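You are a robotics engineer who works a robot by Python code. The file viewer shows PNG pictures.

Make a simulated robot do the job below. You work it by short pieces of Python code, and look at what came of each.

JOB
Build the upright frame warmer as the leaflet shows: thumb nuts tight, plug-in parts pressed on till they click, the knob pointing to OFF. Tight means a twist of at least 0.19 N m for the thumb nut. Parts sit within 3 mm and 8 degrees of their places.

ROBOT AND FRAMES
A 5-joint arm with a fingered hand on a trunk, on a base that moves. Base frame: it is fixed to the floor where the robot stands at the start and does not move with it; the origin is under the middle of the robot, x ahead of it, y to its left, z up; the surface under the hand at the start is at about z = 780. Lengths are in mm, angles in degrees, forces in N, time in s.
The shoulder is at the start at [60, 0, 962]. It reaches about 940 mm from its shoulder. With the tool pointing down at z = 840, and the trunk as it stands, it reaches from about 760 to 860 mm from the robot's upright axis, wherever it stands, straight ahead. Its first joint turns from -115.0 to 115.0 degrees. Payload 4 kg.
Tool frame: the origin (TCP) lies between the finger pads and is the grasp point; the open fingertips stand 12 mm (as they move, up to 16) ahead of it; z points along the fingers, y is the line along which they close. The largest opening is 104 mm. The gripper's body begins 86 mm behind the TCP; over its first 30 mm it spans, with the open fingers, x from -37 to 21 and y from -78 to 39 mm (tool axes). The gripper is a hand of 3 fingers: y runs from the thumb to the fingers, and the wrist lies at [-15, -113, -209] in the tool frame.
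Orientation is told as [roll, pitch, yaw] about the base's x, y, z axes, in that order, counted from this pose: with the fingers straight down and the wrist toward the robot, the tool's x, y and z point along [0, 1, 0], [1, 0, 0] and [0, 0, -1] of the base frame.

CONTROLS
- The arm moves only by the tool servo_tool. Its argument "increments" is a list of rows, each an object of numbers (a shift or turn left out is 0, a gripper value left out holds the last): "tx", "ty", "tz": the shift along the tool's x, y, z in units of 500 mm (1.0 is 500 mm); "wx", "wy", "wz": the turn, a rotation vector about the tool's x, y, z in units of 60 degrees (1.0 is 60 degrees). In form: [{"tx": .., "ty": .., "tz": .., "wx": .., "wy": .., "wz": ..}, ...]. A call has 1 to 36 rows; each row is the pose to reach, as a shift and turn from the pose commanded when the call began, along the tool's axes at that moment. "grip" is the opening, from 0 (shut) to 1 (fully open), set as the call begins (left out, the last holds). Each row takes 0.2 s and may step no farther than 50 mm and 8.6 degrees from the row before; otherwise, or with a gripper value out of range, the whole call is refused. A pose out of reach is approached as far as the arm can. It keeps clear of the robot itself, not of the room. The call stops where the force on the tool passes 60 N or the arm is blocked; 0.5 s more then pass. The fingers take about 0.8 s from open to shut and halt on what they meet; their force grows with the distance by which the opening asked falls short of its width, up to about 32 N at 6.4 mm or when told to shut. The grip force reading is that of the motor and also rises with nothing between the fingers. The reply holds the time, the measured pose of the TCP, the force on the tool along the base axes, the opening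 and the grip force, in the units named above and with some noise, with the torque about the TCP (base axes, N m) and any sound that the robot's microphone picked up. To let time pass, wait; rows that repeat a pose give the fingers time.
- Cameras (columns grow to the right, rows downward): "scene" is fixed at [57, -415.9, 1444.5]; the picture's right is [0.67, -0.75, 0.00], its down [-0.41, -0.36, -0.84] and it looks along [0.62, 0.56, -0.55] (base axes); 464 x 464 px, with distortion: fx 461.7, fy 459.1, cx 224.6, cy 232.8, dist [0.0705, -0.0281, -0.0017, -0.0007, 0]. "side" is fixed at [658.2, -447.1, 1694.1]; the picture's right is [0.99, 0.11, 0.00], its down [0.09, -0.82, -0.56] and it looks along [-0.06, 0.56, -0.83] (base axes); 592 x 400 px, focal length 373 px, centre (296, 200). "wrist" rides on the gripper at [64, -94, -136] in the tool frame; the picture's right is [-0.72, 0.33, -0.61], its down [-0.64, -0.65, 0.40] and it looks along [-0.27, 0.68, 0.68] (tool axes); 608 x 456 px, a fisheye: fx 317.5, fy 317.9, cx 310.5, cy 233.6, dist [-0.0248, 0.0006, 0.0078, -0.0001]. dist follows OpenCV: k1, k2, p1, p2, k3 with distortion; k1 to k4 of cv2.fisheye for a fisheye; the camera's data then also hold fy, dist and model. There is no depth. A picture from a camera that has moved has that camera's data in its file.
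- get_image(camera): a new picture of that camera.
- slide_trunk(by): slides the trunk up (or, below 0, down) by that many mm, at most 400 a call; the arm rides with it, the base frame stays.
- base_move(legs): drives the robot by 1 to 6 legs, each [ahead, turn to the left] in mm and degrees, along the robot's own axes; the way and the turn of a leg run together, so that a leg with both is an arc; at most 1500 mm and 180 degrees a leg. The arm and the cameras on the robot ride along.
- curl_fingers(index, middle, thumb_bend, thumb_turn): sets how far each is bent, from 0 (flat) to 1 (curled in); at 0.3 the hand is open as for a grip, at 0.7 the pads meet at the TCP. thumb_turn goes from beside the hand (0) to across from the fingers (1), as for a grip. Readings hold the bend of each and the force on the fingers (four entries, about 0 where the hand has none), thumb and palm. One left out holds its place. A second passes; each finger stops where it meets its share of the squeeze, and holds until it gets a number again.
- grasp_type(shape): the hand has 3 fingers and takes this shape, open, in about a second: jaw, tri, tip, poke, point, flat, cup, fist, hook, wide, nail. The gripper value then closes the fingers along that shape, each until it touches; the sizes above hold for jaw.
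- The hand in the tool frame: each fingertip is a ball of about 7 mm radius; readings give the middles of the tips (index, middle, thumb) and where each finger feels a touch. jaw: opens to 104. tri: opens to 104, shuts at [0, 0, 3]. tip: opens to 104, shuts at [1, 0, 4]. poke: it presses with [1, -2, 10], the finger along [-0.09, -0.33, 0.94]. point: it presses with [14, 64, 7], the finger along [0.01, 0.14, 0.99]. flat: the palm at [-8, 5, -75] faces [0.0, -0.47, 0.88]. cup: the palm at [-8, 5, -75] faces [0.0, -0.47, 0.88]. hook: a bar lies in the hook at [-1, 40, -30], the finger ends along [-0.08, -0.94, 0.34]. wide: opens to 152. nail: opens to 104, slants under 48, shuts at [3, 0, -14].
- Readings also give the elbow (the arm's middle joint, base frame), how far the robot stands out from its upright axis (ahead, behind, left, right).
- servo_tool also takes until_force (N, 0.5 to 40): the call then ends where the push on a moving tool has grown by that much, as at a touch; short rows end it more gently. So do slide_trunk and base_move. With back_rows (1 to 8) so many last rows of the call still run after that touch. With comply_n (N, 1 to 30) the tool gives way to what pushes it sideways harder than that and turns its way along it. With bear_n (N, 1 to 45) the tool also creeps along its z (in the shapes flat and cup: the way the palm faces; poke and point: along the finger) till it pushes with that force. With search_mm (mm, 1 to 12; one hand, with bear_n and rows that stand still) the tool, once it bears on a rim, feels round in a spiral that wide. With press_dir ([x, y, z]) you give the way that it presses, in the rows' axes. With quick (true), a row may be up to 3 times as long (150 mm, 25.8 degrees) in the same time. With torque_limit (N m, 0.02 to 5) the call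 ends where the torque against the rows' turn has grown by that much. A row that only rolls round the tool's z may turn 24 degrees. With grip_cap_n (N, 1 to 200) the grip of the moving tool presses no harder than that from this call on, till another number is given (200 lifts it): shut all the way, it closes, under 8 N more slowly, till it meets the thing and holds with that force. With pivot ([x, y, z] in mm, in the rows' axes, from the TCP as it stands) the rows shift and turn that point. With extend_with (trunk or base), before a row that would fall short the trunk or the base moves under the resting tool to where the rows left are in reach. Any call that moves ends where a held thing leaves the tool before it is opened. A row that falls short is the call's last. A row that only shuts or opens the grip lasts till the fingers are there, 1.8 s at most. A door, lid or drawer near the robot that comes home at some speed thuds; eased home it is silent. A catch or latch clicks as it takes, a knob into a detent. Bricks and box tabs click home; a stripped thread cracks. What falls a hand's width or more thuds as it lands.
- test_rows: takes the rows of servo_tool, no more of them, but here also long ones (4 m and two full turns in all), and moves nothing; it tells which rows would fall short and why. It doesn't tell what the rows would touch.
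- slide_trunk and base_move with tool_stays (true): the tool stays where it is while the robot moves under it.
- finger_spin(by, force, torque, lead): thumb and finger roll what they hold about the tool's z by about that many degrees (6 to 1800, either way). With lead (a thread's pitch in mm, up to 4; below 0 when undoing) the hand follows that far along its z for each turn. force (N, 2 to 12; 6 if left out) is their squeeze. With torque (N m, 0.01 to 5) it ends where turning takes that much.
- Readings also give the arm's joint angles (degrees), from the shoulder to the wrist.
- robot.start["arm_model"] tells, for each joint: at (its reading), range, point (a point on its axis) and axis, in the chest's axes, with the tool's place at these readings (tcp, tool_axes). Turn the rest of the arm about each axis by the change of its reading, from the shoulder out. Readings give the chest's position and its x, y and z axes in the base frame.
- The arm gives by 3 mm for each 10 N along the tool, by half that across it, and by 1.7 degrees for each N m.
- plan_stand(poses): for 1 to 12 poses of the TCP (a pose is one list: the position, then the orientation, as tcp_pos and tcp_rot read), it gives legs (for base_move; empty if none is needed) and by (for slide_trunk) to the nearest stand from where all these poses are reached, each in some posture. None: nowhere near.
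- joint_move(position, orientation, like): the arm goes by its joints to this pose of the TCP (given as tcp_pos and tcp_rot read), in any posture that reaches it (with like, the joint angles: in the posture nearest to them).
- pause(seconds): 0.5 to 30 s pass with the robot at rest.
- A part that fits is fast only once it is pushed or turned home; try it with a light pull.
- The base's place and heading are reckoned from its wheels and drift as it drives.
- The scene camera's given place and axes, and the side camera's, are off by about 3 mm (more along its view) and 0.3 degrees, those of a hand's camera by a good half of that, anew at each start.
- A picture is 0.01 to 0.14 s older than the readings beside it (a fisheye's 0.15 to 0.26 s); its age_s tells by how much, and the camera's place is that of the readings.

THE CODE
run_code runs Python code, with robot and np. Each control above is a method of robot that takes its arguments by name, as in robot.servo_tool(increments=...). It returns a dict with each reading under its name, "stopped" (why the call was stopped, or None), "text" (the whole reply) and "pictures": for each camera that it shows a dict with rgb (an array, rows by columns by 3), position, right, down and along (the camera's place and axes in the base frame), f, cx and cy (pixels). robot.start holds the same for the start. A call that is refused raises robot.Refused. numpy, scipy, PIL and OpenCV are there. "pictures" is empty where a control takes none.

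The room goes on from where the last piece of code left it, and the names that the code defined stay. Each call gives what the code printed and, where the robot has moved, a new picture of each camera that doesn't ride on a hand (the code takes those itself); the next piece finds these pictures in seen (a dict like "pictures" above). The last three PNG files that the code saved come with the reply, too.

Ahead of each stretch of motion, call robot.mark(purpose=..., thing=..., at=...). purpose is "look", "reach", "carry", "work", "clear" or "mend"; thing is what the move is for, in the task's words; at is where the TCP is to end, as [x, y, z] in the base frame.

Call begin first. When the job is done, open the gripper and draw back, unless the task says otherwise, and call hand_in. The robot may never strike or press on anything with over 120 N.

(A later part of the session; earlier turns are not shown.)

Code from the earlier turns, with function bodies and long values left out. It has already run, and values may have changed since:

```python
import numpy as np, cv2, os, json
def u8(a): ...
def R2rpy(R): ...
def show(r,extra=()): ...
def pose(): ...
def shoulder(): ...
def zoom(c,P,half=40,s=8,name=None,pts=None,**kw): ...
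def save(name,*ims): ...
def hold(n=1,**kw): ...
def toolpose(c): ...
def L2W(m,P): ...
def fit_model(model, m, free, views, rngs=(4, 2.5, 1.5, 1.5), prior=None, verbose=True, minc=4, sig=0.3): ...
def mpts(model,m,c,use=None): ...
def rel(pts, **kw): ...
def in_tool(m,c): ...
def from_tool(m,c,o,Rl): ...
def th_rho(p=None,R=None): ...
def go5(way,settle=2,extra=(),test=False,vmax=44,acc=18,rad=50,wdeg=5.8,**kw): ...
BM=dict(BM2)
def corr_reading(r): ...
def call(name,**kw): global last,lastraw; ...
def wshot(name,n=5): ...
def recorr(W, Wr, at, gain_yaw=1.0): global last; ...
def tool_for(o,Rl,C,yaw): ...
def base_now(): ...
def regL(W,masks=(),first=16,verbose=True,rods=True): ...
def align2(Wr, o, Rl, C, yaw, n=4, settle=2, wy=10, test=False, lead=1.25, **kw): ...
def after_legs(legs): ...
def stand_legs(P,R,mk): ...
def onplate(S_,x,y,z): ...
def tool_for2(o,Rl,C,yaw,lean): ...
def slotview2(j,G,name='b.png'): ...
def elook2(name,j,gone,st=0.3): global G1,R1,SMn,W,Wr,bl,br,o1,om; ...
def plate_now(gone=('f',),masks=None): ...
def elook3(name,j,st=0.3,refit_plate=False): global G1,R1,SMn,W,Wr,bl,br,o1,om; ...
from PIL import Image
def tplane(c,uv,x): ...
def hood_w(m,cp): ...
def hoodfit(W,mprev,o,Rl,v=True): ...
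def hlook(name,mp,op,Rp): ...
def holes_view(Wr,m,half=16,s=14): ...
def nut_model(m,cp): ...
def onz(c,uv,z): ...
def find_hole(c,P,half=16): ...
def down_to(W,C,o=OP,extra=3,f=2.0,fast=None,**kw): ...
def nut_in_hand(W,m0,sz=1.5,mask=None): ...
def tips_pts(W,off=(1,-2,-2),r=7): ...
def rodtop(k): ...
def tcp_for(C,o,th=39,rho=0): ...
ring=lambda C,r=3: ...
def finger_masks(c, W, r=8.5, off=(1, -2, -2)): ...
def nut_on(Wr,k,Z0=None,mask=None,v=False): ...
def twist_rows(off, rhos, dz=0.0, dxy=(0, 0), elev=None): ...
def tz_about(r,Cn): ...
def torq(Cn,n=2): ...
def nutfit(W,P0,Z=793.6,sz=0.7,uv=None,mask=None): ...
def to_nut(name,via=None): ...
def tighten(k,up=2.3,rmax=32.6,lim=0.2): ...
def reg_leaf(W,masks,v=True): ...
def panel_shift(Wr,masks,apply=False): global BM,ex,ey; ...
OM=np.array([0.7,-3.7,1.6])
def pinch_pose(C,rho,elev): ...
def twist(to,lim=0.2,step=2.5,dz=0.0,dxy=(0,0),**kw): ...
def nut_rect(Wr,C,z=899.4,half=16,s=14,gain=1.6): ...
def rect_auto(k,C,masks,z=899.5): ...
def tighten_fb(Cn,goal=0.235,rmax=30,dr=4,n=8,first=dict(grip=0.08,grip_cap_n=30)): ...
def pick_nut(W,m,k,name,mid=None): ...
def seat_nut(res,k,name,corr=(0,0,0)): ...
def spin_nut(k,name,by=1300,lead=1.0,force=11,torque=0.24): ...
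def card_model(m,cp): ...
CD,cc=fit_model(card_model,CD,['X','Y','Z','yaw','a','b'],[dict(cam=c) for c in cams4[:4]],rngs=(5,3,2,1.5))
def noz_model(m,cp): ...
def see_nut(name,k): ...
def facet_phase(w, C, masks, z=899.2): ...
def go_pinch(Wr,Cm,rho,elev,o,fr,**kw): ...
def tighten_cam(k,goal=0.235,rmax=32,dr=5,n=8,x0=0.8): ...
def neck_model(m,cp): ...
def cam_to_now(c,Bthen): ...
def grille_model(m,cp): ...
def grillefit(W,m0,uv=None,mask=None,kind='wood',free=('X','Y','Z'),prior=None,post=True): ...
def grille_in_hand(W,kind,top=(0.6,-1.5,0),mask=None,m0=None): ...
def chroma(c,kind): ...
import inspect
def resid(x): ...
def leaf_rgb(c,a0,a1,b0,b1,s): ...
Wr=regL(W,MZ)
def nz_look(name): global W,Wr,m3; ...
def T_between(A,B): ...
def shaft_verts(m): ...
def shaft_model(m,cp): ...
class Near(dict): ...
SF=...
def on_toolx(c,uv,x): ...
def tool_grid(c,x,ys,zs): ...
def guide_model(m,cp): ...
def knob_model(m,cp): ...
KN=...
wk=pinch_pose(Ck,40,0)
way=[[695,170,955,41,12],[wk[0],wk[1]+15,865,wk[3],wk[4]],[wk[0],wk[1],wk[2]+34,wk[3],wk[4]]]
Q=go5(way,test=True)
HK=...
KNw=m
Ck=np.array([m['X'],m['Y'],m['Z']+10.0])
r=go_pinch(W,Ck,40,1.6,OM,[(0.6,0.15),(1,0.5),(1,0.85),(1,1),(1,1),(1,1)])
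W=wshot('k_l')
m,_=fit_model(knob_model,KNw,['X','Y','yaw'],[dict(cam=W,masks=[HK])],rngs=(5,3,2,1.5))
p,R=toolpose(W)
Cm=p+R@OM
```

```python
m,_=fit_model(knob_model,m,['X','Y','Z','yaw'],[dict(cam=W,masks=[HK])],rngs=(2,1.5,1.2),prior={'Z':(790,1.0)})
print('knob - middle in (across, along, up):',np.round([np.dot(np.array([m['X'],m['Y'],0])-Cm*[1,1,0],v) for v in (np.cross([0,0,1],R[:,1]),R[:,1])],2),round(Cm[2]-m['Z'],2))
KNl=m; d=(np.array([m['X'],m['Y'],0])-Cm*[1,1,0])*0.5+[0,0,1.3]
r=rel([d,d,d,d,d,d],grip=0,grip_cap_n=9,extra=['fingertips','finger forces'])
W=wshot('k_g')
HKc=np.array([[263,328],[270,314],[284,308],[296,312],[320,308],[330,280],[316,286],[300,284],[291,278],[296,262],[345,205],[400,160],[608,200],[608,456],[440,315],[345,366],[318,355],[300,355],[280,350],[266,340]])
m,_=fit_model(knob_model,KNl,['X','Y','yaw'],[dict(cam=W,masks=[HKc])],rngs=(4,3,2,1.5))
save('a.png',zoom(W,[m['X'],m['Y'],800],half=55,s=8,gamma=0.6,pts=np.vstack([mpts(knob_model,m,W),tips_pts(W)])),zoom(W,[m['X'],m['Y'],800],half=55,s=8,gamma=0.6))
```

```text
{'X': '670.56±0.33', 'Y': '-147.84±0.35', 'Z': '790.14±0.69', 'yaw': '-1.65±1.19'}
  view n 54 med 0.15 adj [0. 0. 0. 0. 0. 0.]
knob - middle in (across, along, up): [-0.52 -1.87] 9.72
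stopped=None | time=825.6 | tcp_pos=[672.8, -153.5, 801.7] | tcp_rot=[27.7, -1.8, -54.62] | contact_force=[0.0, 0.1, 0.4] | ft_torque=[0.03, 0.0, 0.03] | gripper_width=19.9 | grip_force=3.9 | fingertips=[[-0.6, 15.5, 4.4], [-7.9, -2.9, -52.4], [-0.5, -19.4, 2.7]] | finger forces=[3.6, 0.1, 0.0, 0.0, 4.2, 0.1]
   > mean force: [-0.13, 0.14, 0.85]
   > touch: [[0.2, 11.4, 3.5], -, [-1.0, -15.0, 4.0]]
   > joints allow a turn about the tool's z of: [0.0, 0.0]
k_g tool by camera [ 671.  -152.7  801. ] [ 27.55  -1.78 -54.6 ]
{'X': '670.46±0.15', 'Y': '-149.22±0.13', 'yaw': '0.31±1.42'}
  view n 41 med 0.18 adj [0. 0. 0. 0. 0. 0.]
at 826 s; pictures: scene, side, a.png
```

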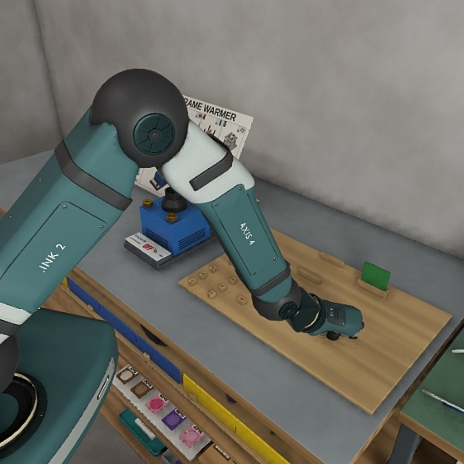

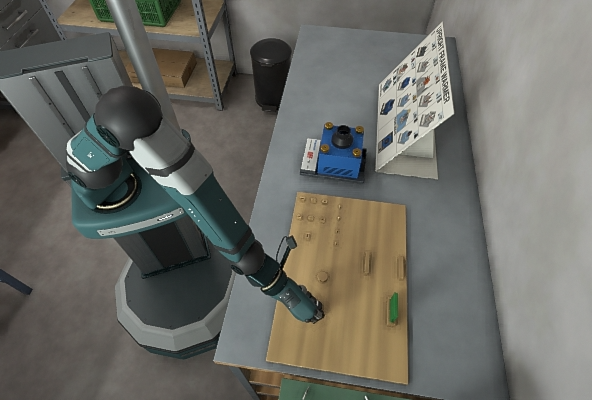

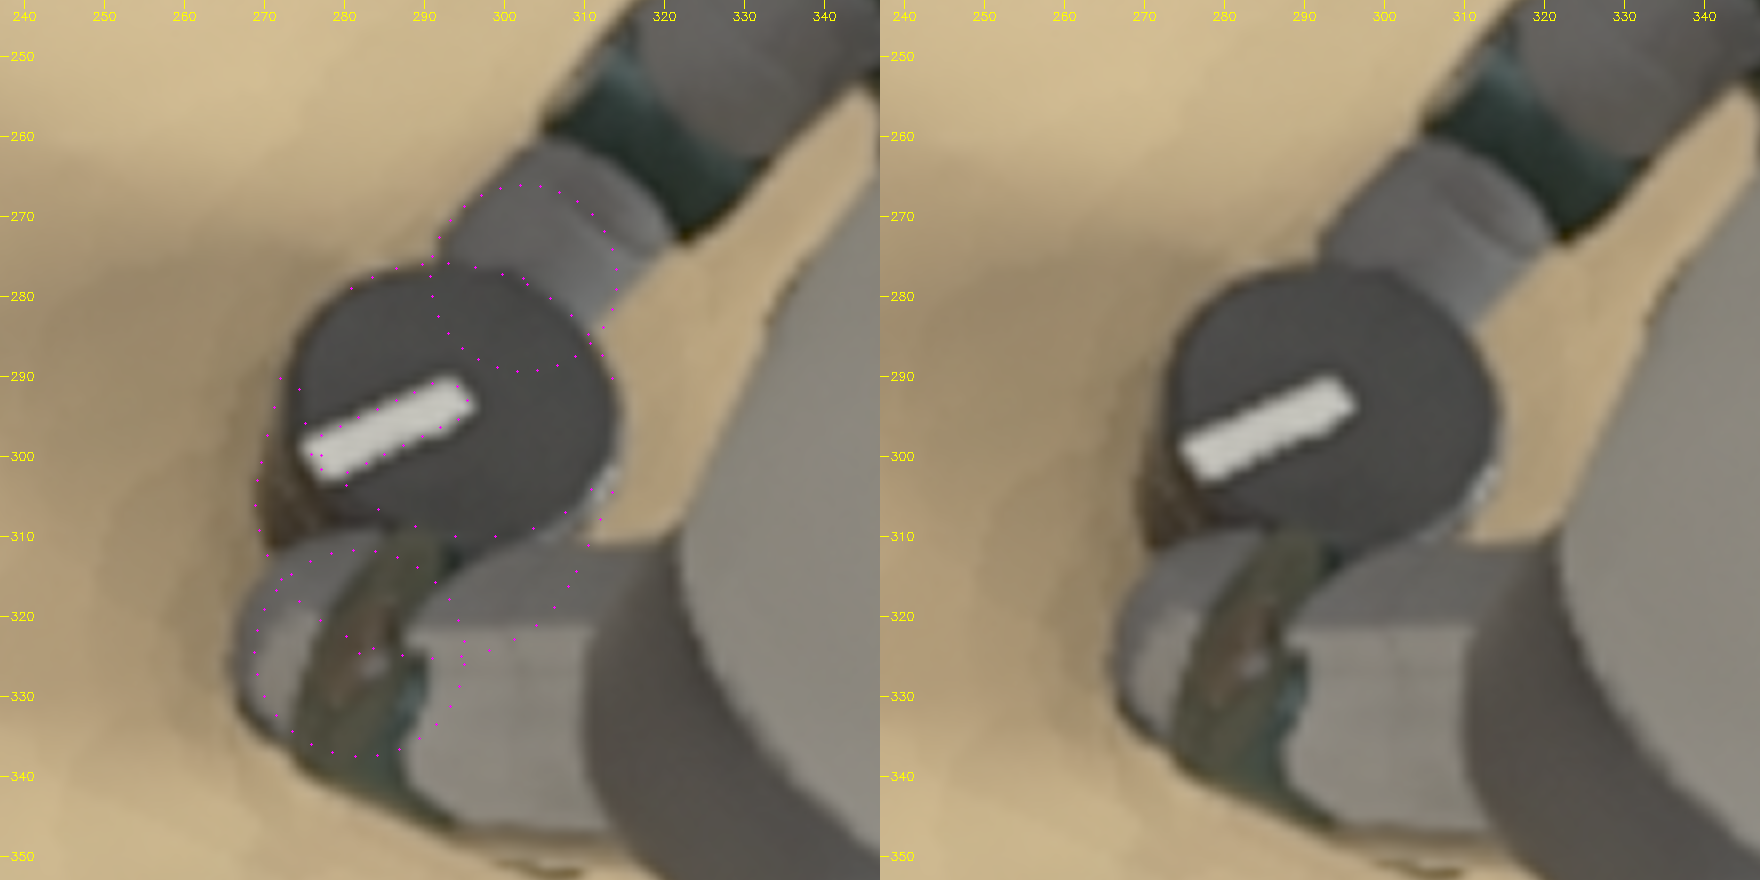

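```python
KNg=dict(m,rx=0,ry=0); ok_,Rk=in_tool(KNg,W); print(ok_.round(2))
SP=np.array([SF['X'],SF['Y'],SF['Z']])
Pk,Rkp=tool_for(ok_,Rk,SP+[0,0,10],BM['yaw']+0.0); print(Pk,R2rpy(Rkp))
mk=lambda d:[[-60,-26],[d,0]]
d,tr,H0,S2,b=stand_legs(Pk,Rkp,mk); print(d,tr,H0,S2,b)
_,back,_=after_legs(mk(d)); Hh=back(Pk+np.array([-22,-8,45])); print(Hh)
p=pose()[0]; t0=th_rho(); print(t0)
way=[[p[0],p[1],p[2]+45,*t0],[Hh[0],Hh[1],Hh[2],*tr]]
Q=go5(way,test=True,acc=14); print(Q.round(0))
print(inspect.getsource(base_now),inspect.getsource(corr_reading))
```

```text
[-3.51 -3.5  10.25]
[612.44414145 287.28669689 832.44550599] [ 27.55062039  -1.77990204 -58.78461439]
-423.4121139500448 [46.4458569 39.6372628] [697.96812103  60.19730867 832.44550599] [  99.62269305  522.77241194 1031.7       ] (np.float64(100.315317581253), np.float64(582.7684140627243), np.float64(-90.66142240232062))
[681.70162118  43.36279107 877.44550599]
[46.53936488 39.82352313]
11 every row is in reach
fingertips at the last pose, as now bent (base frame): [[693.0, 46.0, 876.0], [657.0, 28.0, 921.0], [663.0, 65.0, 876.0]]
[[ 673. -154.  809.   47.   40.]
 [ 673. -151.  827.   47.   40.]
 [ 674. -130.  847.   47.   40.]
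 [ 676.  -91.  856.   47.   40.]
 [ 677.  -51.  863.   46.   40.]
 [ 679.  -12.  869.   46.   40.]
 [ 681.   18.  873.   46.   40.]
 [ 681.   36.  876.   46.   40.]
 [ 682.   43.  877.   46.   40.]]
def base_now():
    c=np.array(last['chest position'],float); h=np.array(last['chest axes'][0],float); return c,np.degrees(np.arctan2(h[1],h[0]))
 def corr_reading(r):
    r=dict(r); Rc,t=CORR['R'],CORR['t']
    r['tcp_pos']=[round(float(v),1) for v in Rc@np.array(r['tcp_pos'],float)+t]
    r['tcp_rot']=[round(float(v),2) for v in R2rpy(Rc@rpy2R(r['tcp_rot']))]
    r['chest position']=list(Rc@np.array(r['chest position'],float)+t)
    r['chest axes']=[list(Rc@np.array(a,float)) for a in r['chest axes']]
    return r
at 826 s; pictures: scene, side
```

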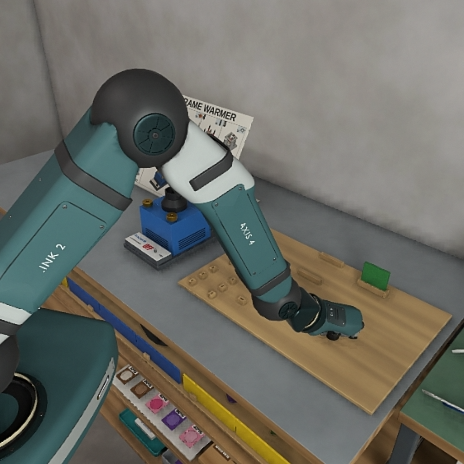

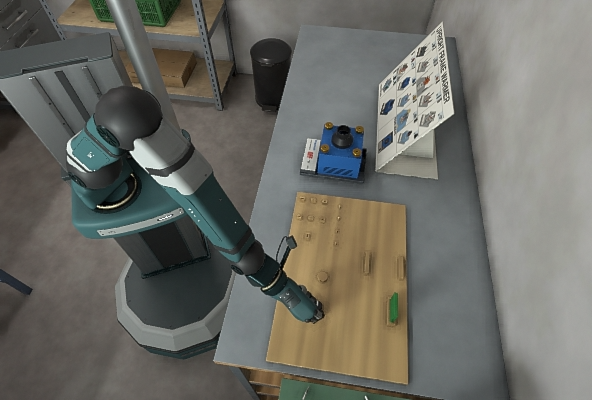

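```python
mk=lambda d:[[0,-25.5],[d,0]]
d,tr,H0,S2,b=stand_legs(Pk,Rkp,mk); print(d,tr,S2,b)
hd=np.radians(b[2]); G=Pk+np.array([-20,-6,45]); Hl=G-d*np.array([np.cos(hd),np.sin(hd),0]); print(Hl)
robot.mark(purpose='carry',thing='knob',at=[float(Pk[0]),float(Pk[1]),822.5])
p=pose()[0]; t0=th_rho()
r=go5([[p[0],p[1],p[2]+40,*t0],[Hl[0],Hl[1],Hl[2],*tr]],acc=14,settle=0,extra=['fingertips','finger forces'])
r=call('base_move',legs=[[0,-25.5]],tool_stays=True); show(r,['robot x, y, heading','joint angles']); print(shoulder(),th_rho())
W=wshot('k_c')
m=from_tool(KNg,W,ok_,Rk); m2,_=fit_model(knob_model,m,['X','Y','yaw'],[dict(cam=W,masks=[HKc])],rngs=(3,2,1.5))
save('a.png',zoom(W,[m['X'],m['Y'],m['Z']+10],half=55,s=8,gamma=0.6,pts=np.vstack([mpts(knob_model,m,W),tips_pts(W)])),zoom(W,[m['X'],m['Y'],m['Z']+10],half=55,s=8,gamma=0.6))
```

```text
-476.3194955404499 [46.4458569 39.6372628] [ 109.31204117  517.5898603  1031.7       ] (np.float64(109.48108208666693), np.float64(577.5896221785692), np.float64(-90.16142240232062))
[ 591.10218335 -195.03090826  877.44550599]
stopped=None | time=827.5 | tcp_pos=[591.4, -195.5, 873.2] | tcp_rot=[27.6, -1.6, -62.72] | contact_force=[-0.6, -0.5, 0.3] | ft_torque=[0.01, 0.0, 0.0] | gripper_width=20.6 | grip_force=4.0 | fingertips=[[-0.6, 15.5, 4.4], [-8.8, -3.1, -56.6], [0.8, -19.5, 3.3]] | finger forces=[3.4, 0.1, 0.0, 0.0, 3.5, 0.0]
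   > touch: [[-0.3, 9.6, 4.4], -, [-0.6, -13.7, 2.6]]
   > joints allow a turn about the tool's z of: [0.0, 0.0]
stopped=None | time=827.9 | tcp_pos=[591.4, -195.6, 873.2] | tcp_rot=[27.6, -1.6, -62.62] | contact_force=[0.1, 1.2, -0.8] | ft_torque=[-0.01, 0.01, -0.02] | gripper_width=20.6 | grip_force=4.0 | robot x, y, heading=[105.9, 105.0, -63.7] | joint angles=[-32.8, 19.7, 0.0, 130.5, 0.0, -16.5, 39.8]
   > touch: [[0.1, 10.7, 3.8], -, [0.0, -14.5, 2.8]]
   > cut short: leg 1
[ 133.81670258   47.04520855 1031.7       ] [46.31632912 39.90327512]
k_c tool by camera [ 590.5 -196.1  875.9] [ 27.53  -1.67 -62.71]
{'X': '590.70±0.12', 'Y': '-192.77±0.13', 'yaw': '-10.04±1.37'}
  view n 42 med 0.15 adj [0. 0. 0. 0. 0. 0.]
at 828 s; pictures: scene, side, a.png
```

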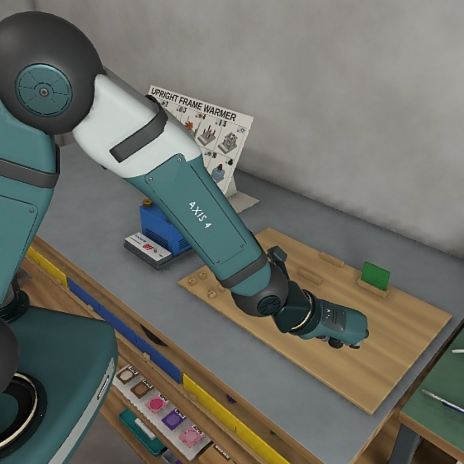

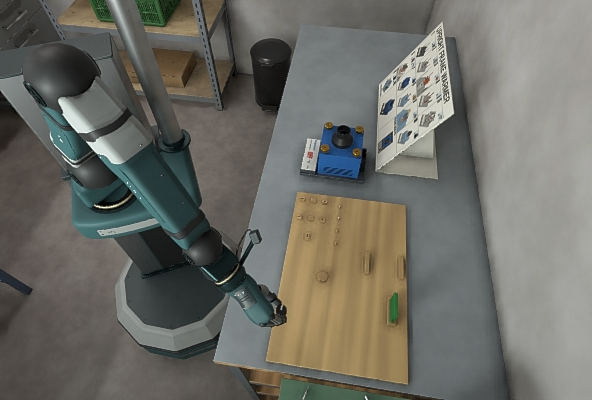

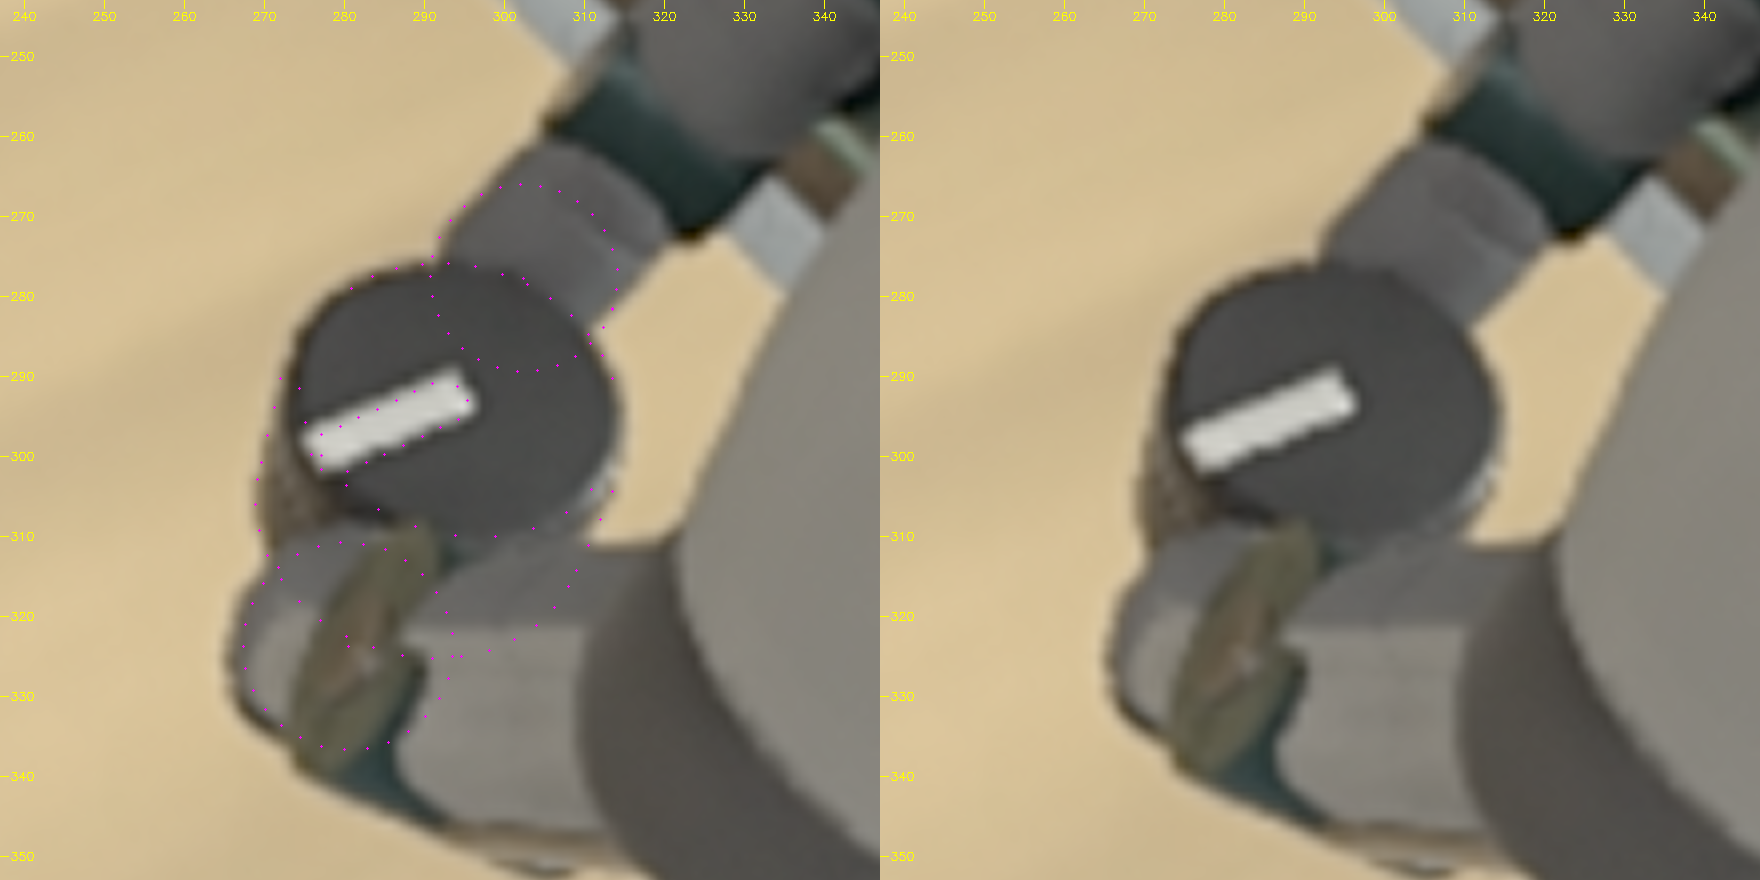

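```python
ok_,Rk=in_tool(m2,W); KNg=m2
Pk,Rkp=tool_for(ok_,Rk,SP+[0,0,10],BM['yaw']); print(Pk,R2rpy(Rkp))
mk=lambda d:[[-180,-24.5],[d,0]]
d,tr,H0,S2,b=stand_legs(Pk,Rkp,mk); print(d,tr,S2,b)
_,back,_=after_legs(mk(d)); Hh=back(Pk+np.array([-24,-4,48])); print(Hh)
r=go5([[*Hh,*tr]],acc=14,settle=0)
r=call('base_move',legs=[[float(a),float(t)] for a,t in mk(d)]); show(r,['robot x, y, heading','joint angles']); print(shoulder(),th_rho())
W=wshot('k_d'); Image.fromarray(u8(W['rgb'])).save('b.png')
```

```text
[612.35999008 287.52154553 832.44503462] [ 27.546154    -1.7804529  -56.54248472]
-300.4671756229154 [46.44405557 39.63157534] [  64.16734547  515.70456783 1031.7       ] (np.float64(63.2892204104194), np.float64(575.6981416225635), np.float64(-89.16142240232062))
[707.09684891  53.14593042 880.44503462]
stopped=None | time=830.5 | tcp_pos=[707.5, 53.5, 883.0] | tcp_rot=[27.7, -1.9, -33.62] | contact_force=[0.0, 0.5, 0.1] | ft_torque=[-0.04, -0.02, -0.01] | gripper_width=20.5 | grip_force=4.1
   > touch: [[0.0, 10.7, 4.0], -, [-0.9, -14.0, 2.9]]
   > joints allow a turn about the tool's z of: [0.0, 0.0]
stopped=None | time=834.0 | tcp_pos=[588.1, 280.1, 882.0] | tcp_rot=[27.7, -2.0, -58.02] | contact_force=[0.4, 0.8, 0.0] | ft_torque=[-0.07, 0.0, -0.03] | gripper_width=19.2 | grip_force=4.0 | robot x, y, heading=[51.6, 574.8, -88.0] | joint angles=[-61.7, 24.9, 0.0, 119.7, 0.0, -11.3, 39.7]
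   > touch: [[-0.9, 9.6, 4.4], -, [1.1, -13.9, 3.5]]
[  63.70046715  513.46777224 1032.012     ] [46.71130692 39.62356486]
k_d tool by camera [587.1 280.5 882.5] [ 27.73  -1.9  -57.97]
at 834 s; pictures: scene, side, b.png
```

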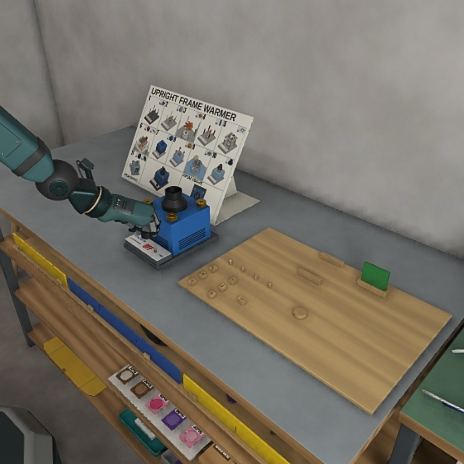

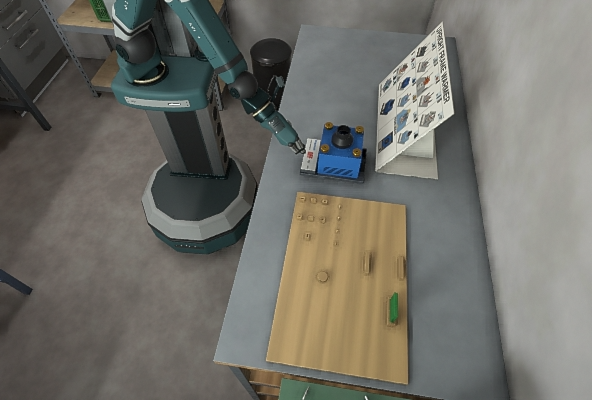

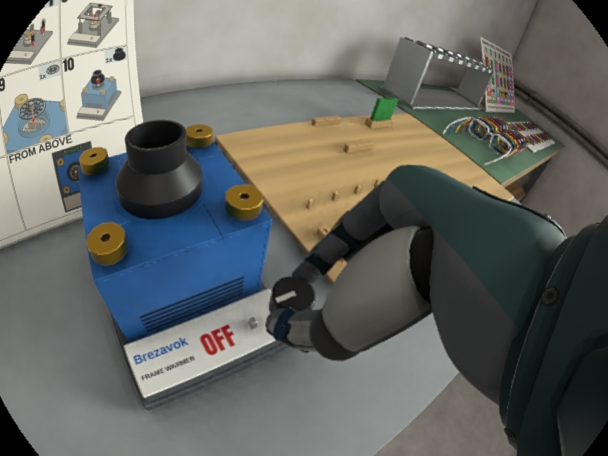

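```python
KM=np.array([[262,330],[268,285],[296,260],[345,205],[400,160],[608,200],[608,456],[440,315],[345,366],[280,352]])
WM=np.array([[75,150],[120,115],[215,115],[275,215],[268,285],[125,340],[82,260]])
Wr=regL(W,[KM,WM],first=24)
m=from_tool(KNg,Wr,ok_,Rk); print({k:round(float(m[k]),2) for k in ('X','Y','Z','rx','ry','yaw')})
m2,_=fit_model(knob_model,m,['X','Y','Z','yaw','rx','ry'],[dict(cam=Wr,masks=[HKc])],rngs=(2,1.5,1.2),prior={'Z':(m['Z'],0.5),'rx':(m['rx'],3),'ry':(m['ry'],3)})
HULLS=Near(); s2,_=fit_model(shaft_model,SF,['X','Y'],[dict(cam=Wr)],rngs=(1.5,1.2,1.0),minc=8)
save('a.png',zoom(Wr,[m['X'],m['Y'],m['Z']+10],half=60,s=8,gamma=0.6,pts=np.vstack([mpts(knob_model,m,Wr),mpts(shaft_model,SF,Wr)])),zoom(Wr,[m['X'],m['Y'],m['Z']+10],half=60,s=8,gamma=0.6))
```

```text
regL {'leaf': 32, 'panel': 24} med 0.028 adj [ 1.17  0.98  0.58 -0.01  0.04  0.31] sd [0.03 0.04 0.14] tool [588.24 281.49 883.05] [ 27.68  -1.88 -57.67]
{'X': 588.17, 'Y': 284.8, 'Z': 872.24, 'rx': 0.0, 'ry': -0.17, 'yaw': -4.99}
{'X': '588.08±0.46', 'Y': '285.31±0.40', 'Z': '872.30±0.48', 'yaw': '-5.51±1.39', 'rx': '0.04±0.98', 'ry': '-0.87±1.38'}
  view n 43 med 0.19 adj [0. 0. 0. 0. 0. 0.]
{'X': '612.38±0.15', 'Y': '290.88±0.18'}
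  view n 24 med 0.07 adj [0. 0. 0. 0. 0. 0.]
at 834 s; pictures: a.png
```

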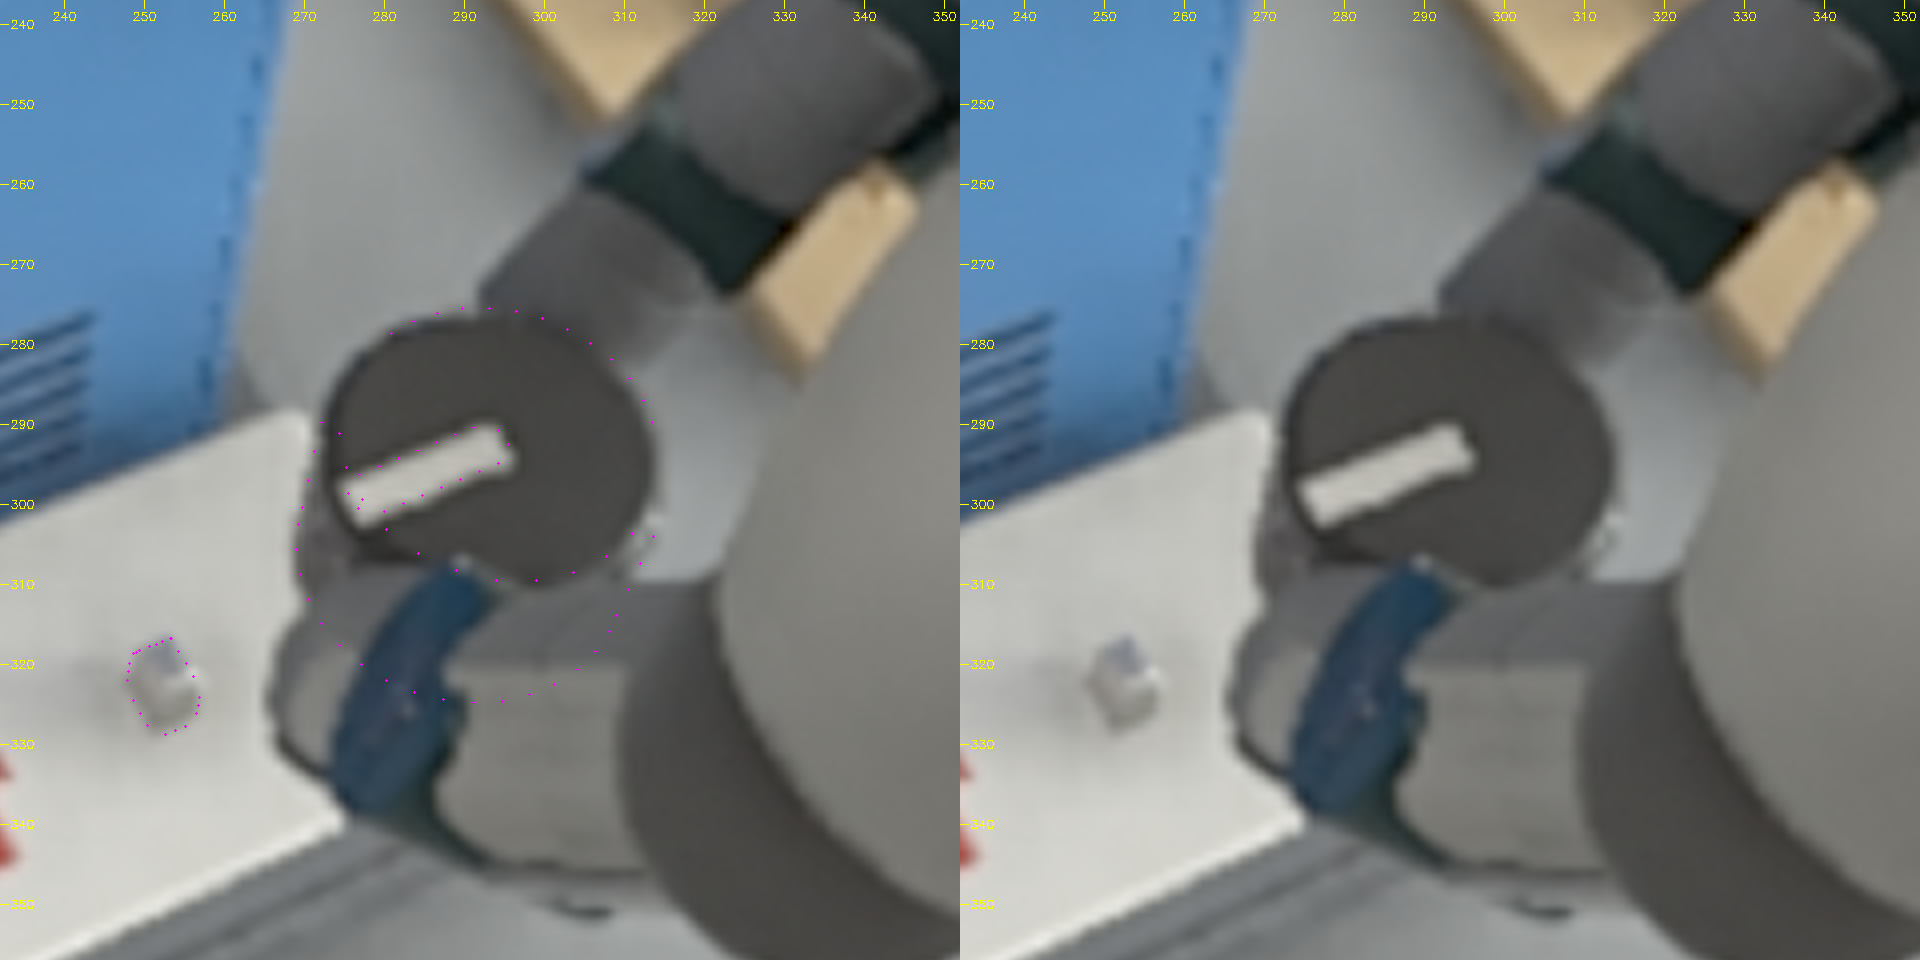

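```python
recorr(W,Wr,pose()[0])
def knob_fit(Wr,show_=True):
    m=from_tool(KNg,Wr,ok_,Rk); print('rigid',{k:round(float(m[k]),2) for k in ('X','Y','Z','rx','ry','yaw')})
    m2,_=fit_model(knob_model,m,['X','Y','Z','yaw','rx','ry'],[dict(cam=Wr,masks=[HKc],skip=('top_near',))],rngs=(3,2,1.5,1.2),prior={'Z':(m['Z'],0.8),'rx':(m['rx'],2),'ry':(m['ry'],2)})
    save('a.png',zoom(Wr,[m['X'],m['Y'],m['Z']+10],half=55,s=8,gamma=0.6,pts=np.vstack([mpts(knob_model,m2,Wr),L2W(SF,shaft_verts(SF))])),zoom(Wr,[m['X'],m['Y'],m['Z']+10],half=55,s=8,gamma=0.6))
    return m2
m2=knob_fit(Wr); ok_,Rk=in_tool(m2,Wr); print(ok_.round(2))
SP=np.array([612.3,290.85,SF['Z']])
r=align2(Wr,ok_,Rk,SP+[0,0,11.5],None,n=6,lead=1.15,until_force=3.5)
W=wshot('k_p'); WM2=np.array([[20,60],[120,20],[230,40],[300,150],[300,265],[125,330],[40,200]])
Image.fromarray(u8(W['rgb'])).save('b.png')
Wr=regL(W,[KM,WM2]); m2=knob_fit(Wr)
```

```text
recorr by [1.16 0.99 0.  ] 0.31  total at 700,200: [ 4.8 -9.   0. ] -0.61
rigid {'X': 588.17, 'Y': 284.8, 'Z': 872.24, 'rx': 0.0, 'ry': -0.17, 'yaw': -4.99}
{'X': '587.94±0.50', 'Y': '285.41±0.46', 'Z': '872.37±0.72', 'yaw': '-4.83±1.82', 'rx': '0.38±0.97', 'ry': '-0.23±1.47'}
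  view n 34 med 0.18 adj [0. 0. 0. 0. 0. 0.]
[-3.27 -3.82 10.21]
aim: th,rho [46.64 39.01] part [-0.   -0.   -2.84] shift [ 24.54   5.52 -49.22]
stopped=None | time=836.9 | tcp_pos=[613.7, 287.4, 832.2] | tcp_rot=[27.4, -2.0, -55.81] | contact_force=[-0.1, 0.6, 0.0] | ft_torque=[0.02, 0.0, -0.01] | gripper_width=20.4 | grip_force=4.0
   > mean force: [0.18, 0.1, -0.45]
   > touch: [[0.3, 9.8, 2.7], -, [0.4, -14.8, 2.8]]
   > joints allow a turn about the tool's z of: [0.0, 0.0]
k_p tool by camera [611.8 287.8 833.1] [ 27.47  -2.03 -55.82]
regL {'leaf': 4, 'panel': 21} med 0.044 adj [ 1.78 -0.47  0.34  0.04  0.17 -0.01] sd [0.05 0.03 0.13] tool [613.56 287.34 833.42] [ 27.35  -1.91 -55.83]
rigid {'X': 613.09, 'Y': 291.21, 'Z': 822.72, 'rx': 0.16, 'ry': 0.02, 'yaw': -3.0}
{'X': '611.85±0.60', 'Y': '291.41±0.50', 'Z': '822.88±0.77', 'yaw': '-1.71±1.70', 'rx': '-1.03±1.20', 'ry': '0.01±1.62'}
  view n 28 med 0.1 adj [0. 0. 0. 0. 0. 0.]
at 837 s; pictures: scene, side, b.png, a.png
```

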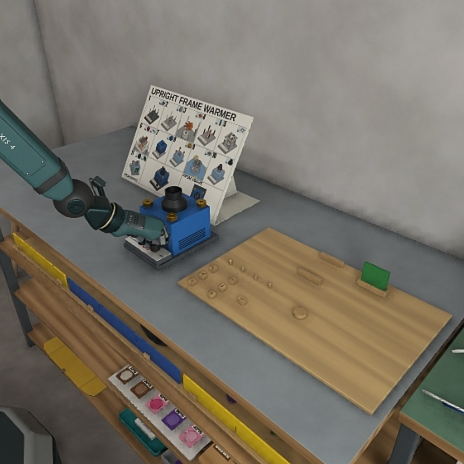

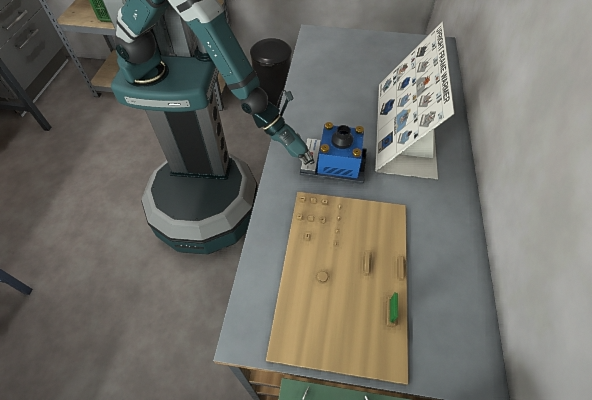

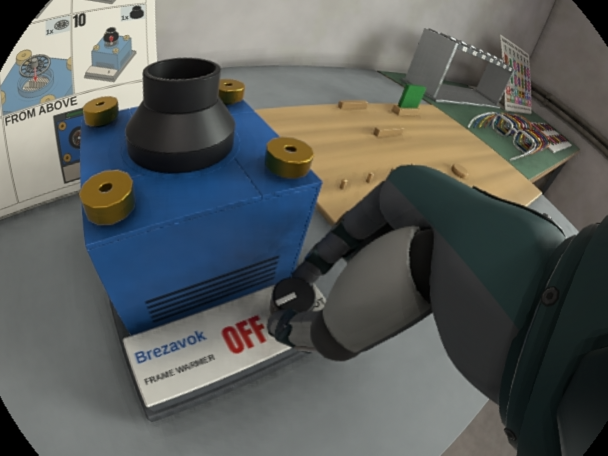

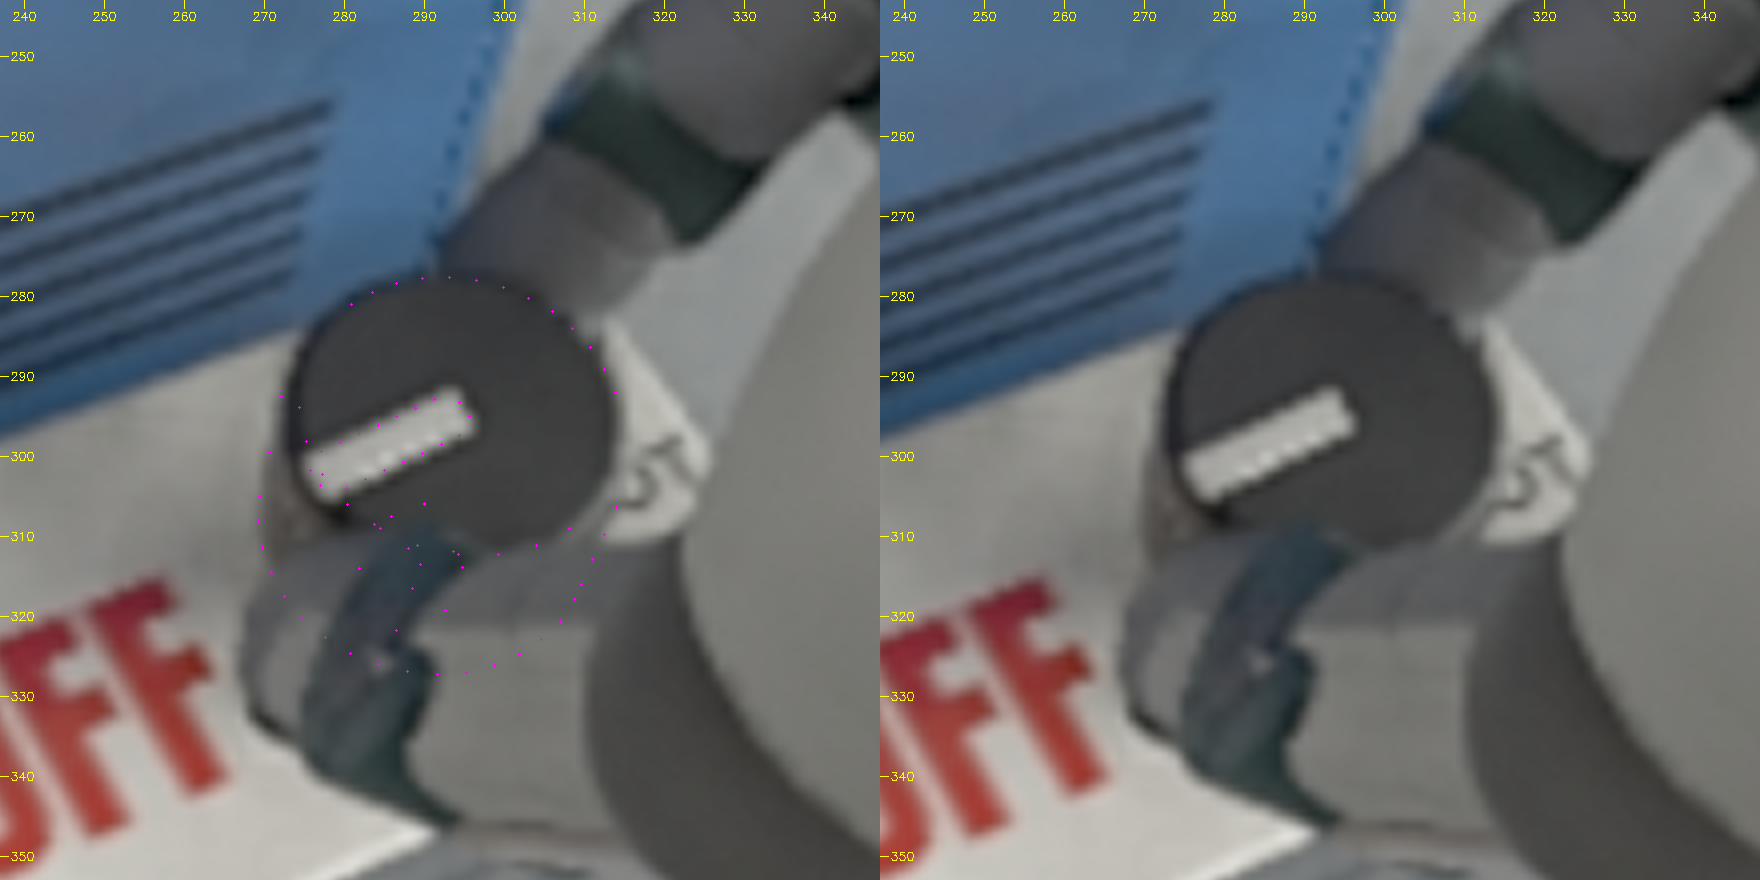

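```python
recorr(W,Wr,pose()[0]); ok_,Rk=in_tool(m2,Wr)
r=rel([[0.3,-0.35,-z] for z in (2,4,6,8,10,10,10)],until_force=2.8,extra=['fingertips','finger forces'])
W=wshot('k_q'); Wr=regL(W,[KM,WM2]); m2=knob_fit(Wr)
```

```text
recorr by [ 1.79 -0.48  0.  ] -0.01  total at 700,200: [ 6.5 -9.5  0. ] -0.62
stopped=None | time=838.5 | tcp_pos=[616.2, 287.5, 824.6] | tcp_rot=[27.4, -2.0, -55.82] | contact_force=[-1.0, 0.3, 0.6] | ft_torque=[0.01, 0.0, -0.03] | gripper_width=20.5 | grip_force=3.7 | fingertips=[[0.2, 15.4, 4.6], [-9.2, -2.9, -55.7], [-0.4, -18.7, 3.1]] | finger forces=[2.7, 0.1, 0.0, 0.0, 3.2, 0.0]
   > mean force: [-0.97, 0.23, 0.66]
   > touch: [[0.1, 10.2, 3.0], -, [0.2, -14.9, 3.1]]
   > joints allow a turn about the tool's z of: [0.0, 0.0]
k_q tool by camera [615.5 286.6 823.5] [ 27.43  -2.02 -55.81]
regL {'leaf': 2, 'panel': 20} med 0.037 adj [-1.74  0.44  0.47  0.64  0.13  0.06] sd [0.06 0.04 0.19] tool [613.75 287.03 823.92] [ 27.69  -1.42 -55.76]
rigid {'X': 612.03, 'Y': 291.21, 'Z': 813.42, 'rx': -0.44, 'ry': 0.02, 'yaw': -1.63}
{'X': '612.56±0.56', 'Y': '290.85±0.49', 'Z': '813.60±0.77', 'yaw': '-2.35±1.71', 'rx': '-1.70±1.13', 'ry': '-0.14±1.54'}
  view n 30 med 0.14 adj [0. 0. 0. 0. 0. 0.]
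at 839 s; pictures: scene, side, a.png
```

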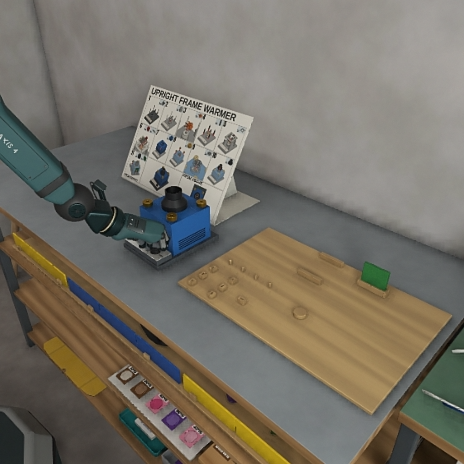

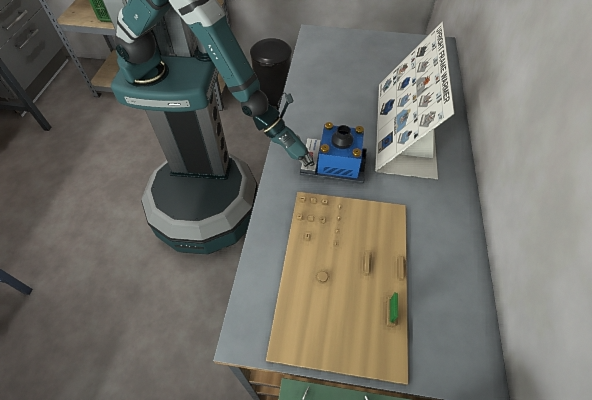

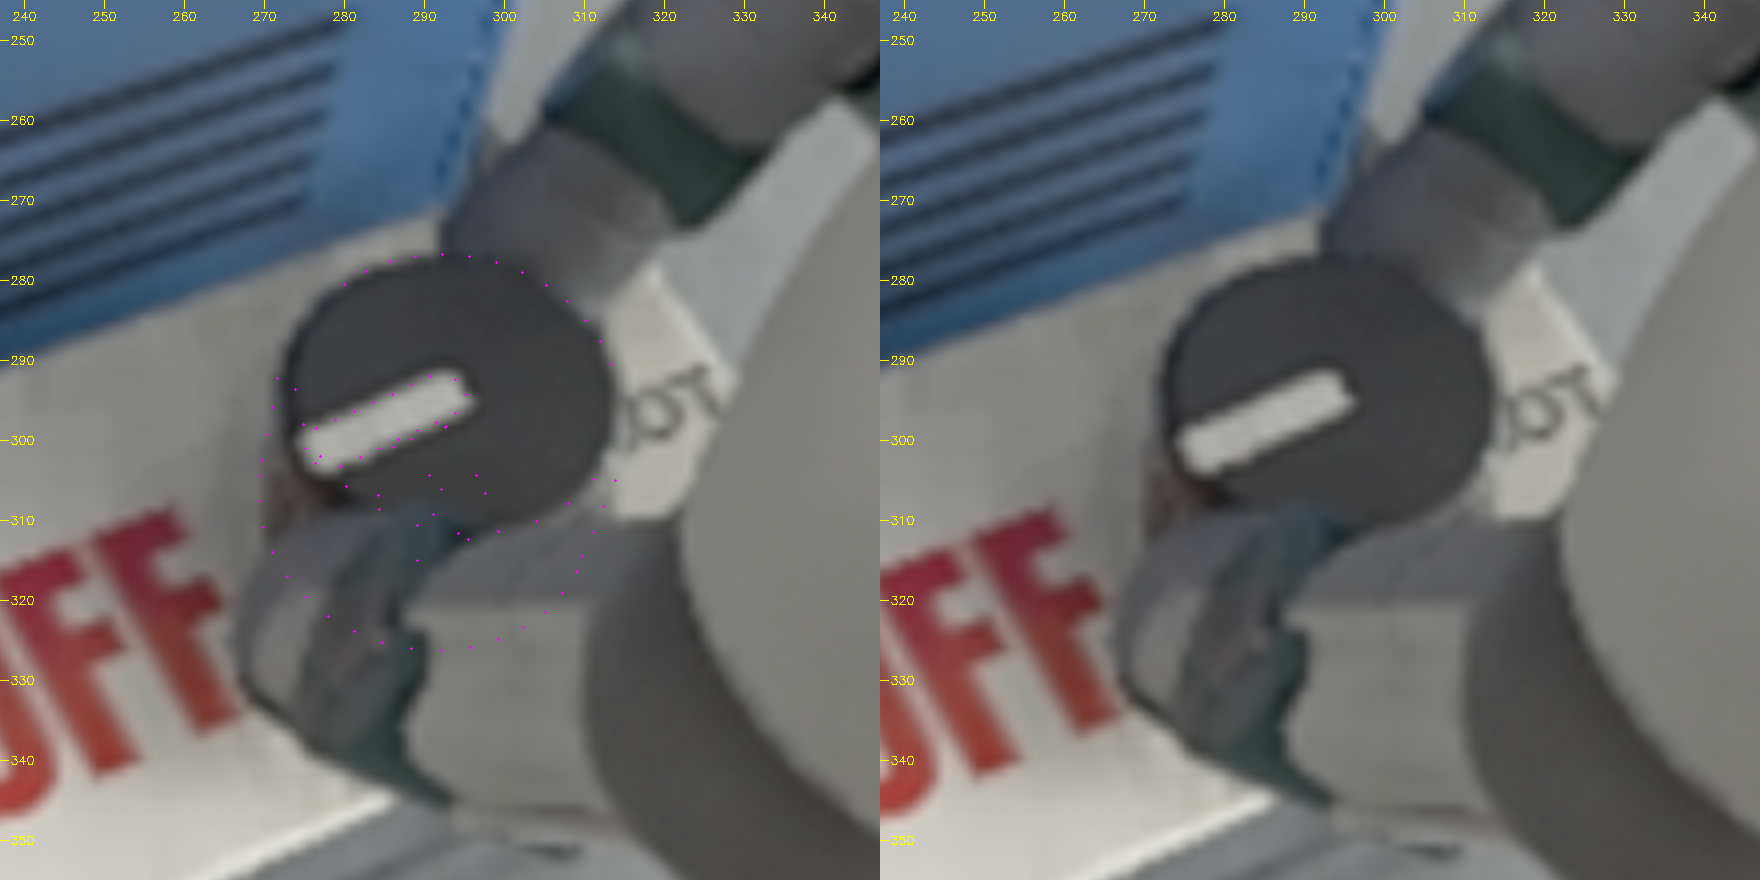

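```python
recorr(W,Wr,pose()[0]); ok_,Rk=in_tool(m2,Wr)
robot.mark(purpose='work',thing='knob',at=[613.5,287.2,822])
r=rel([[-0.3,0,-z] for z in (0.5,1,2,3,4,5)],until_force=9,grip=0,grip_cap_n=12,extra=['fingertips','finger forces'])
W=wshot('k_r'); Wr=regL(W,[KM,WM2]); m2=knob_fit(Wr)
```

```text
recorr by [-1.73  0.41  0.  ] 0.06  total at 700,200: [ 4.9 -9.1  0. ] -0.57
stopped=stopped in row 6: the force on the tool changed by as much as was asked; the commanded pose now lies on the row's line, as far along as the tool got | time=840.5 | tcp_pos=[613.7, 287.4, 822.4] | tcp_rot=[27.4, -2.0, -55.77] | contact_force=[-0.1, -0.3, 1.2] | ft_torque=[0.03, 0.01, 0.0] | gripper_width=20.0 | grip_force=12.2 | fingertips=[[0.8, 13.9, 4.0], [-9.6, -3.7, -59.4], [0.8, -18.5, 2.6]] | finger forces=[11.0, 0.0, 0.0, 0.0, 11.9, 0.1]
   > touch: [[1.8, 9.3, 3.2], -, [0.9, -14.9, 2.8]]
   > joints allow a turn about the tool's z of: [0.0, 0.0]
   > stopped in row 6: the force on the tool changed by as much as was asked; the commanded pose now lies on the row's line, as far along as the tool got
k_r tool by camera [613.8 287.3 823.3] [ 27.39  -1.96 -55.79]
regL {'leaf': 2, 'panel': 20} med 0.03 adj [-0.68  0.13 -1.01  0.78  0.11  0.06] sd [0.06 0.03 0.17] tool [613.15 287.47 822.33] [ 27.74  -1.24 -55.74]
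rigid {'X': 611.95, 'Y': 291.32, 'Z': 812.03, 'rx': -1.53, 'ry': -0.07, 'yaw': -2.33}
{'X': '612.80±0.57', 'Y': '290.53±0.50', 'Z': '812.33±0.76', 'yaw': '-4.44±1.77', 'rx': '-0.94±1.08', 'ry': '-0.79±1.58'}
  view n 33 med 0.2 adj [0. 0. 0. 0. 0. 0.]
at 840 s; pictures: scene, side, a.png
```

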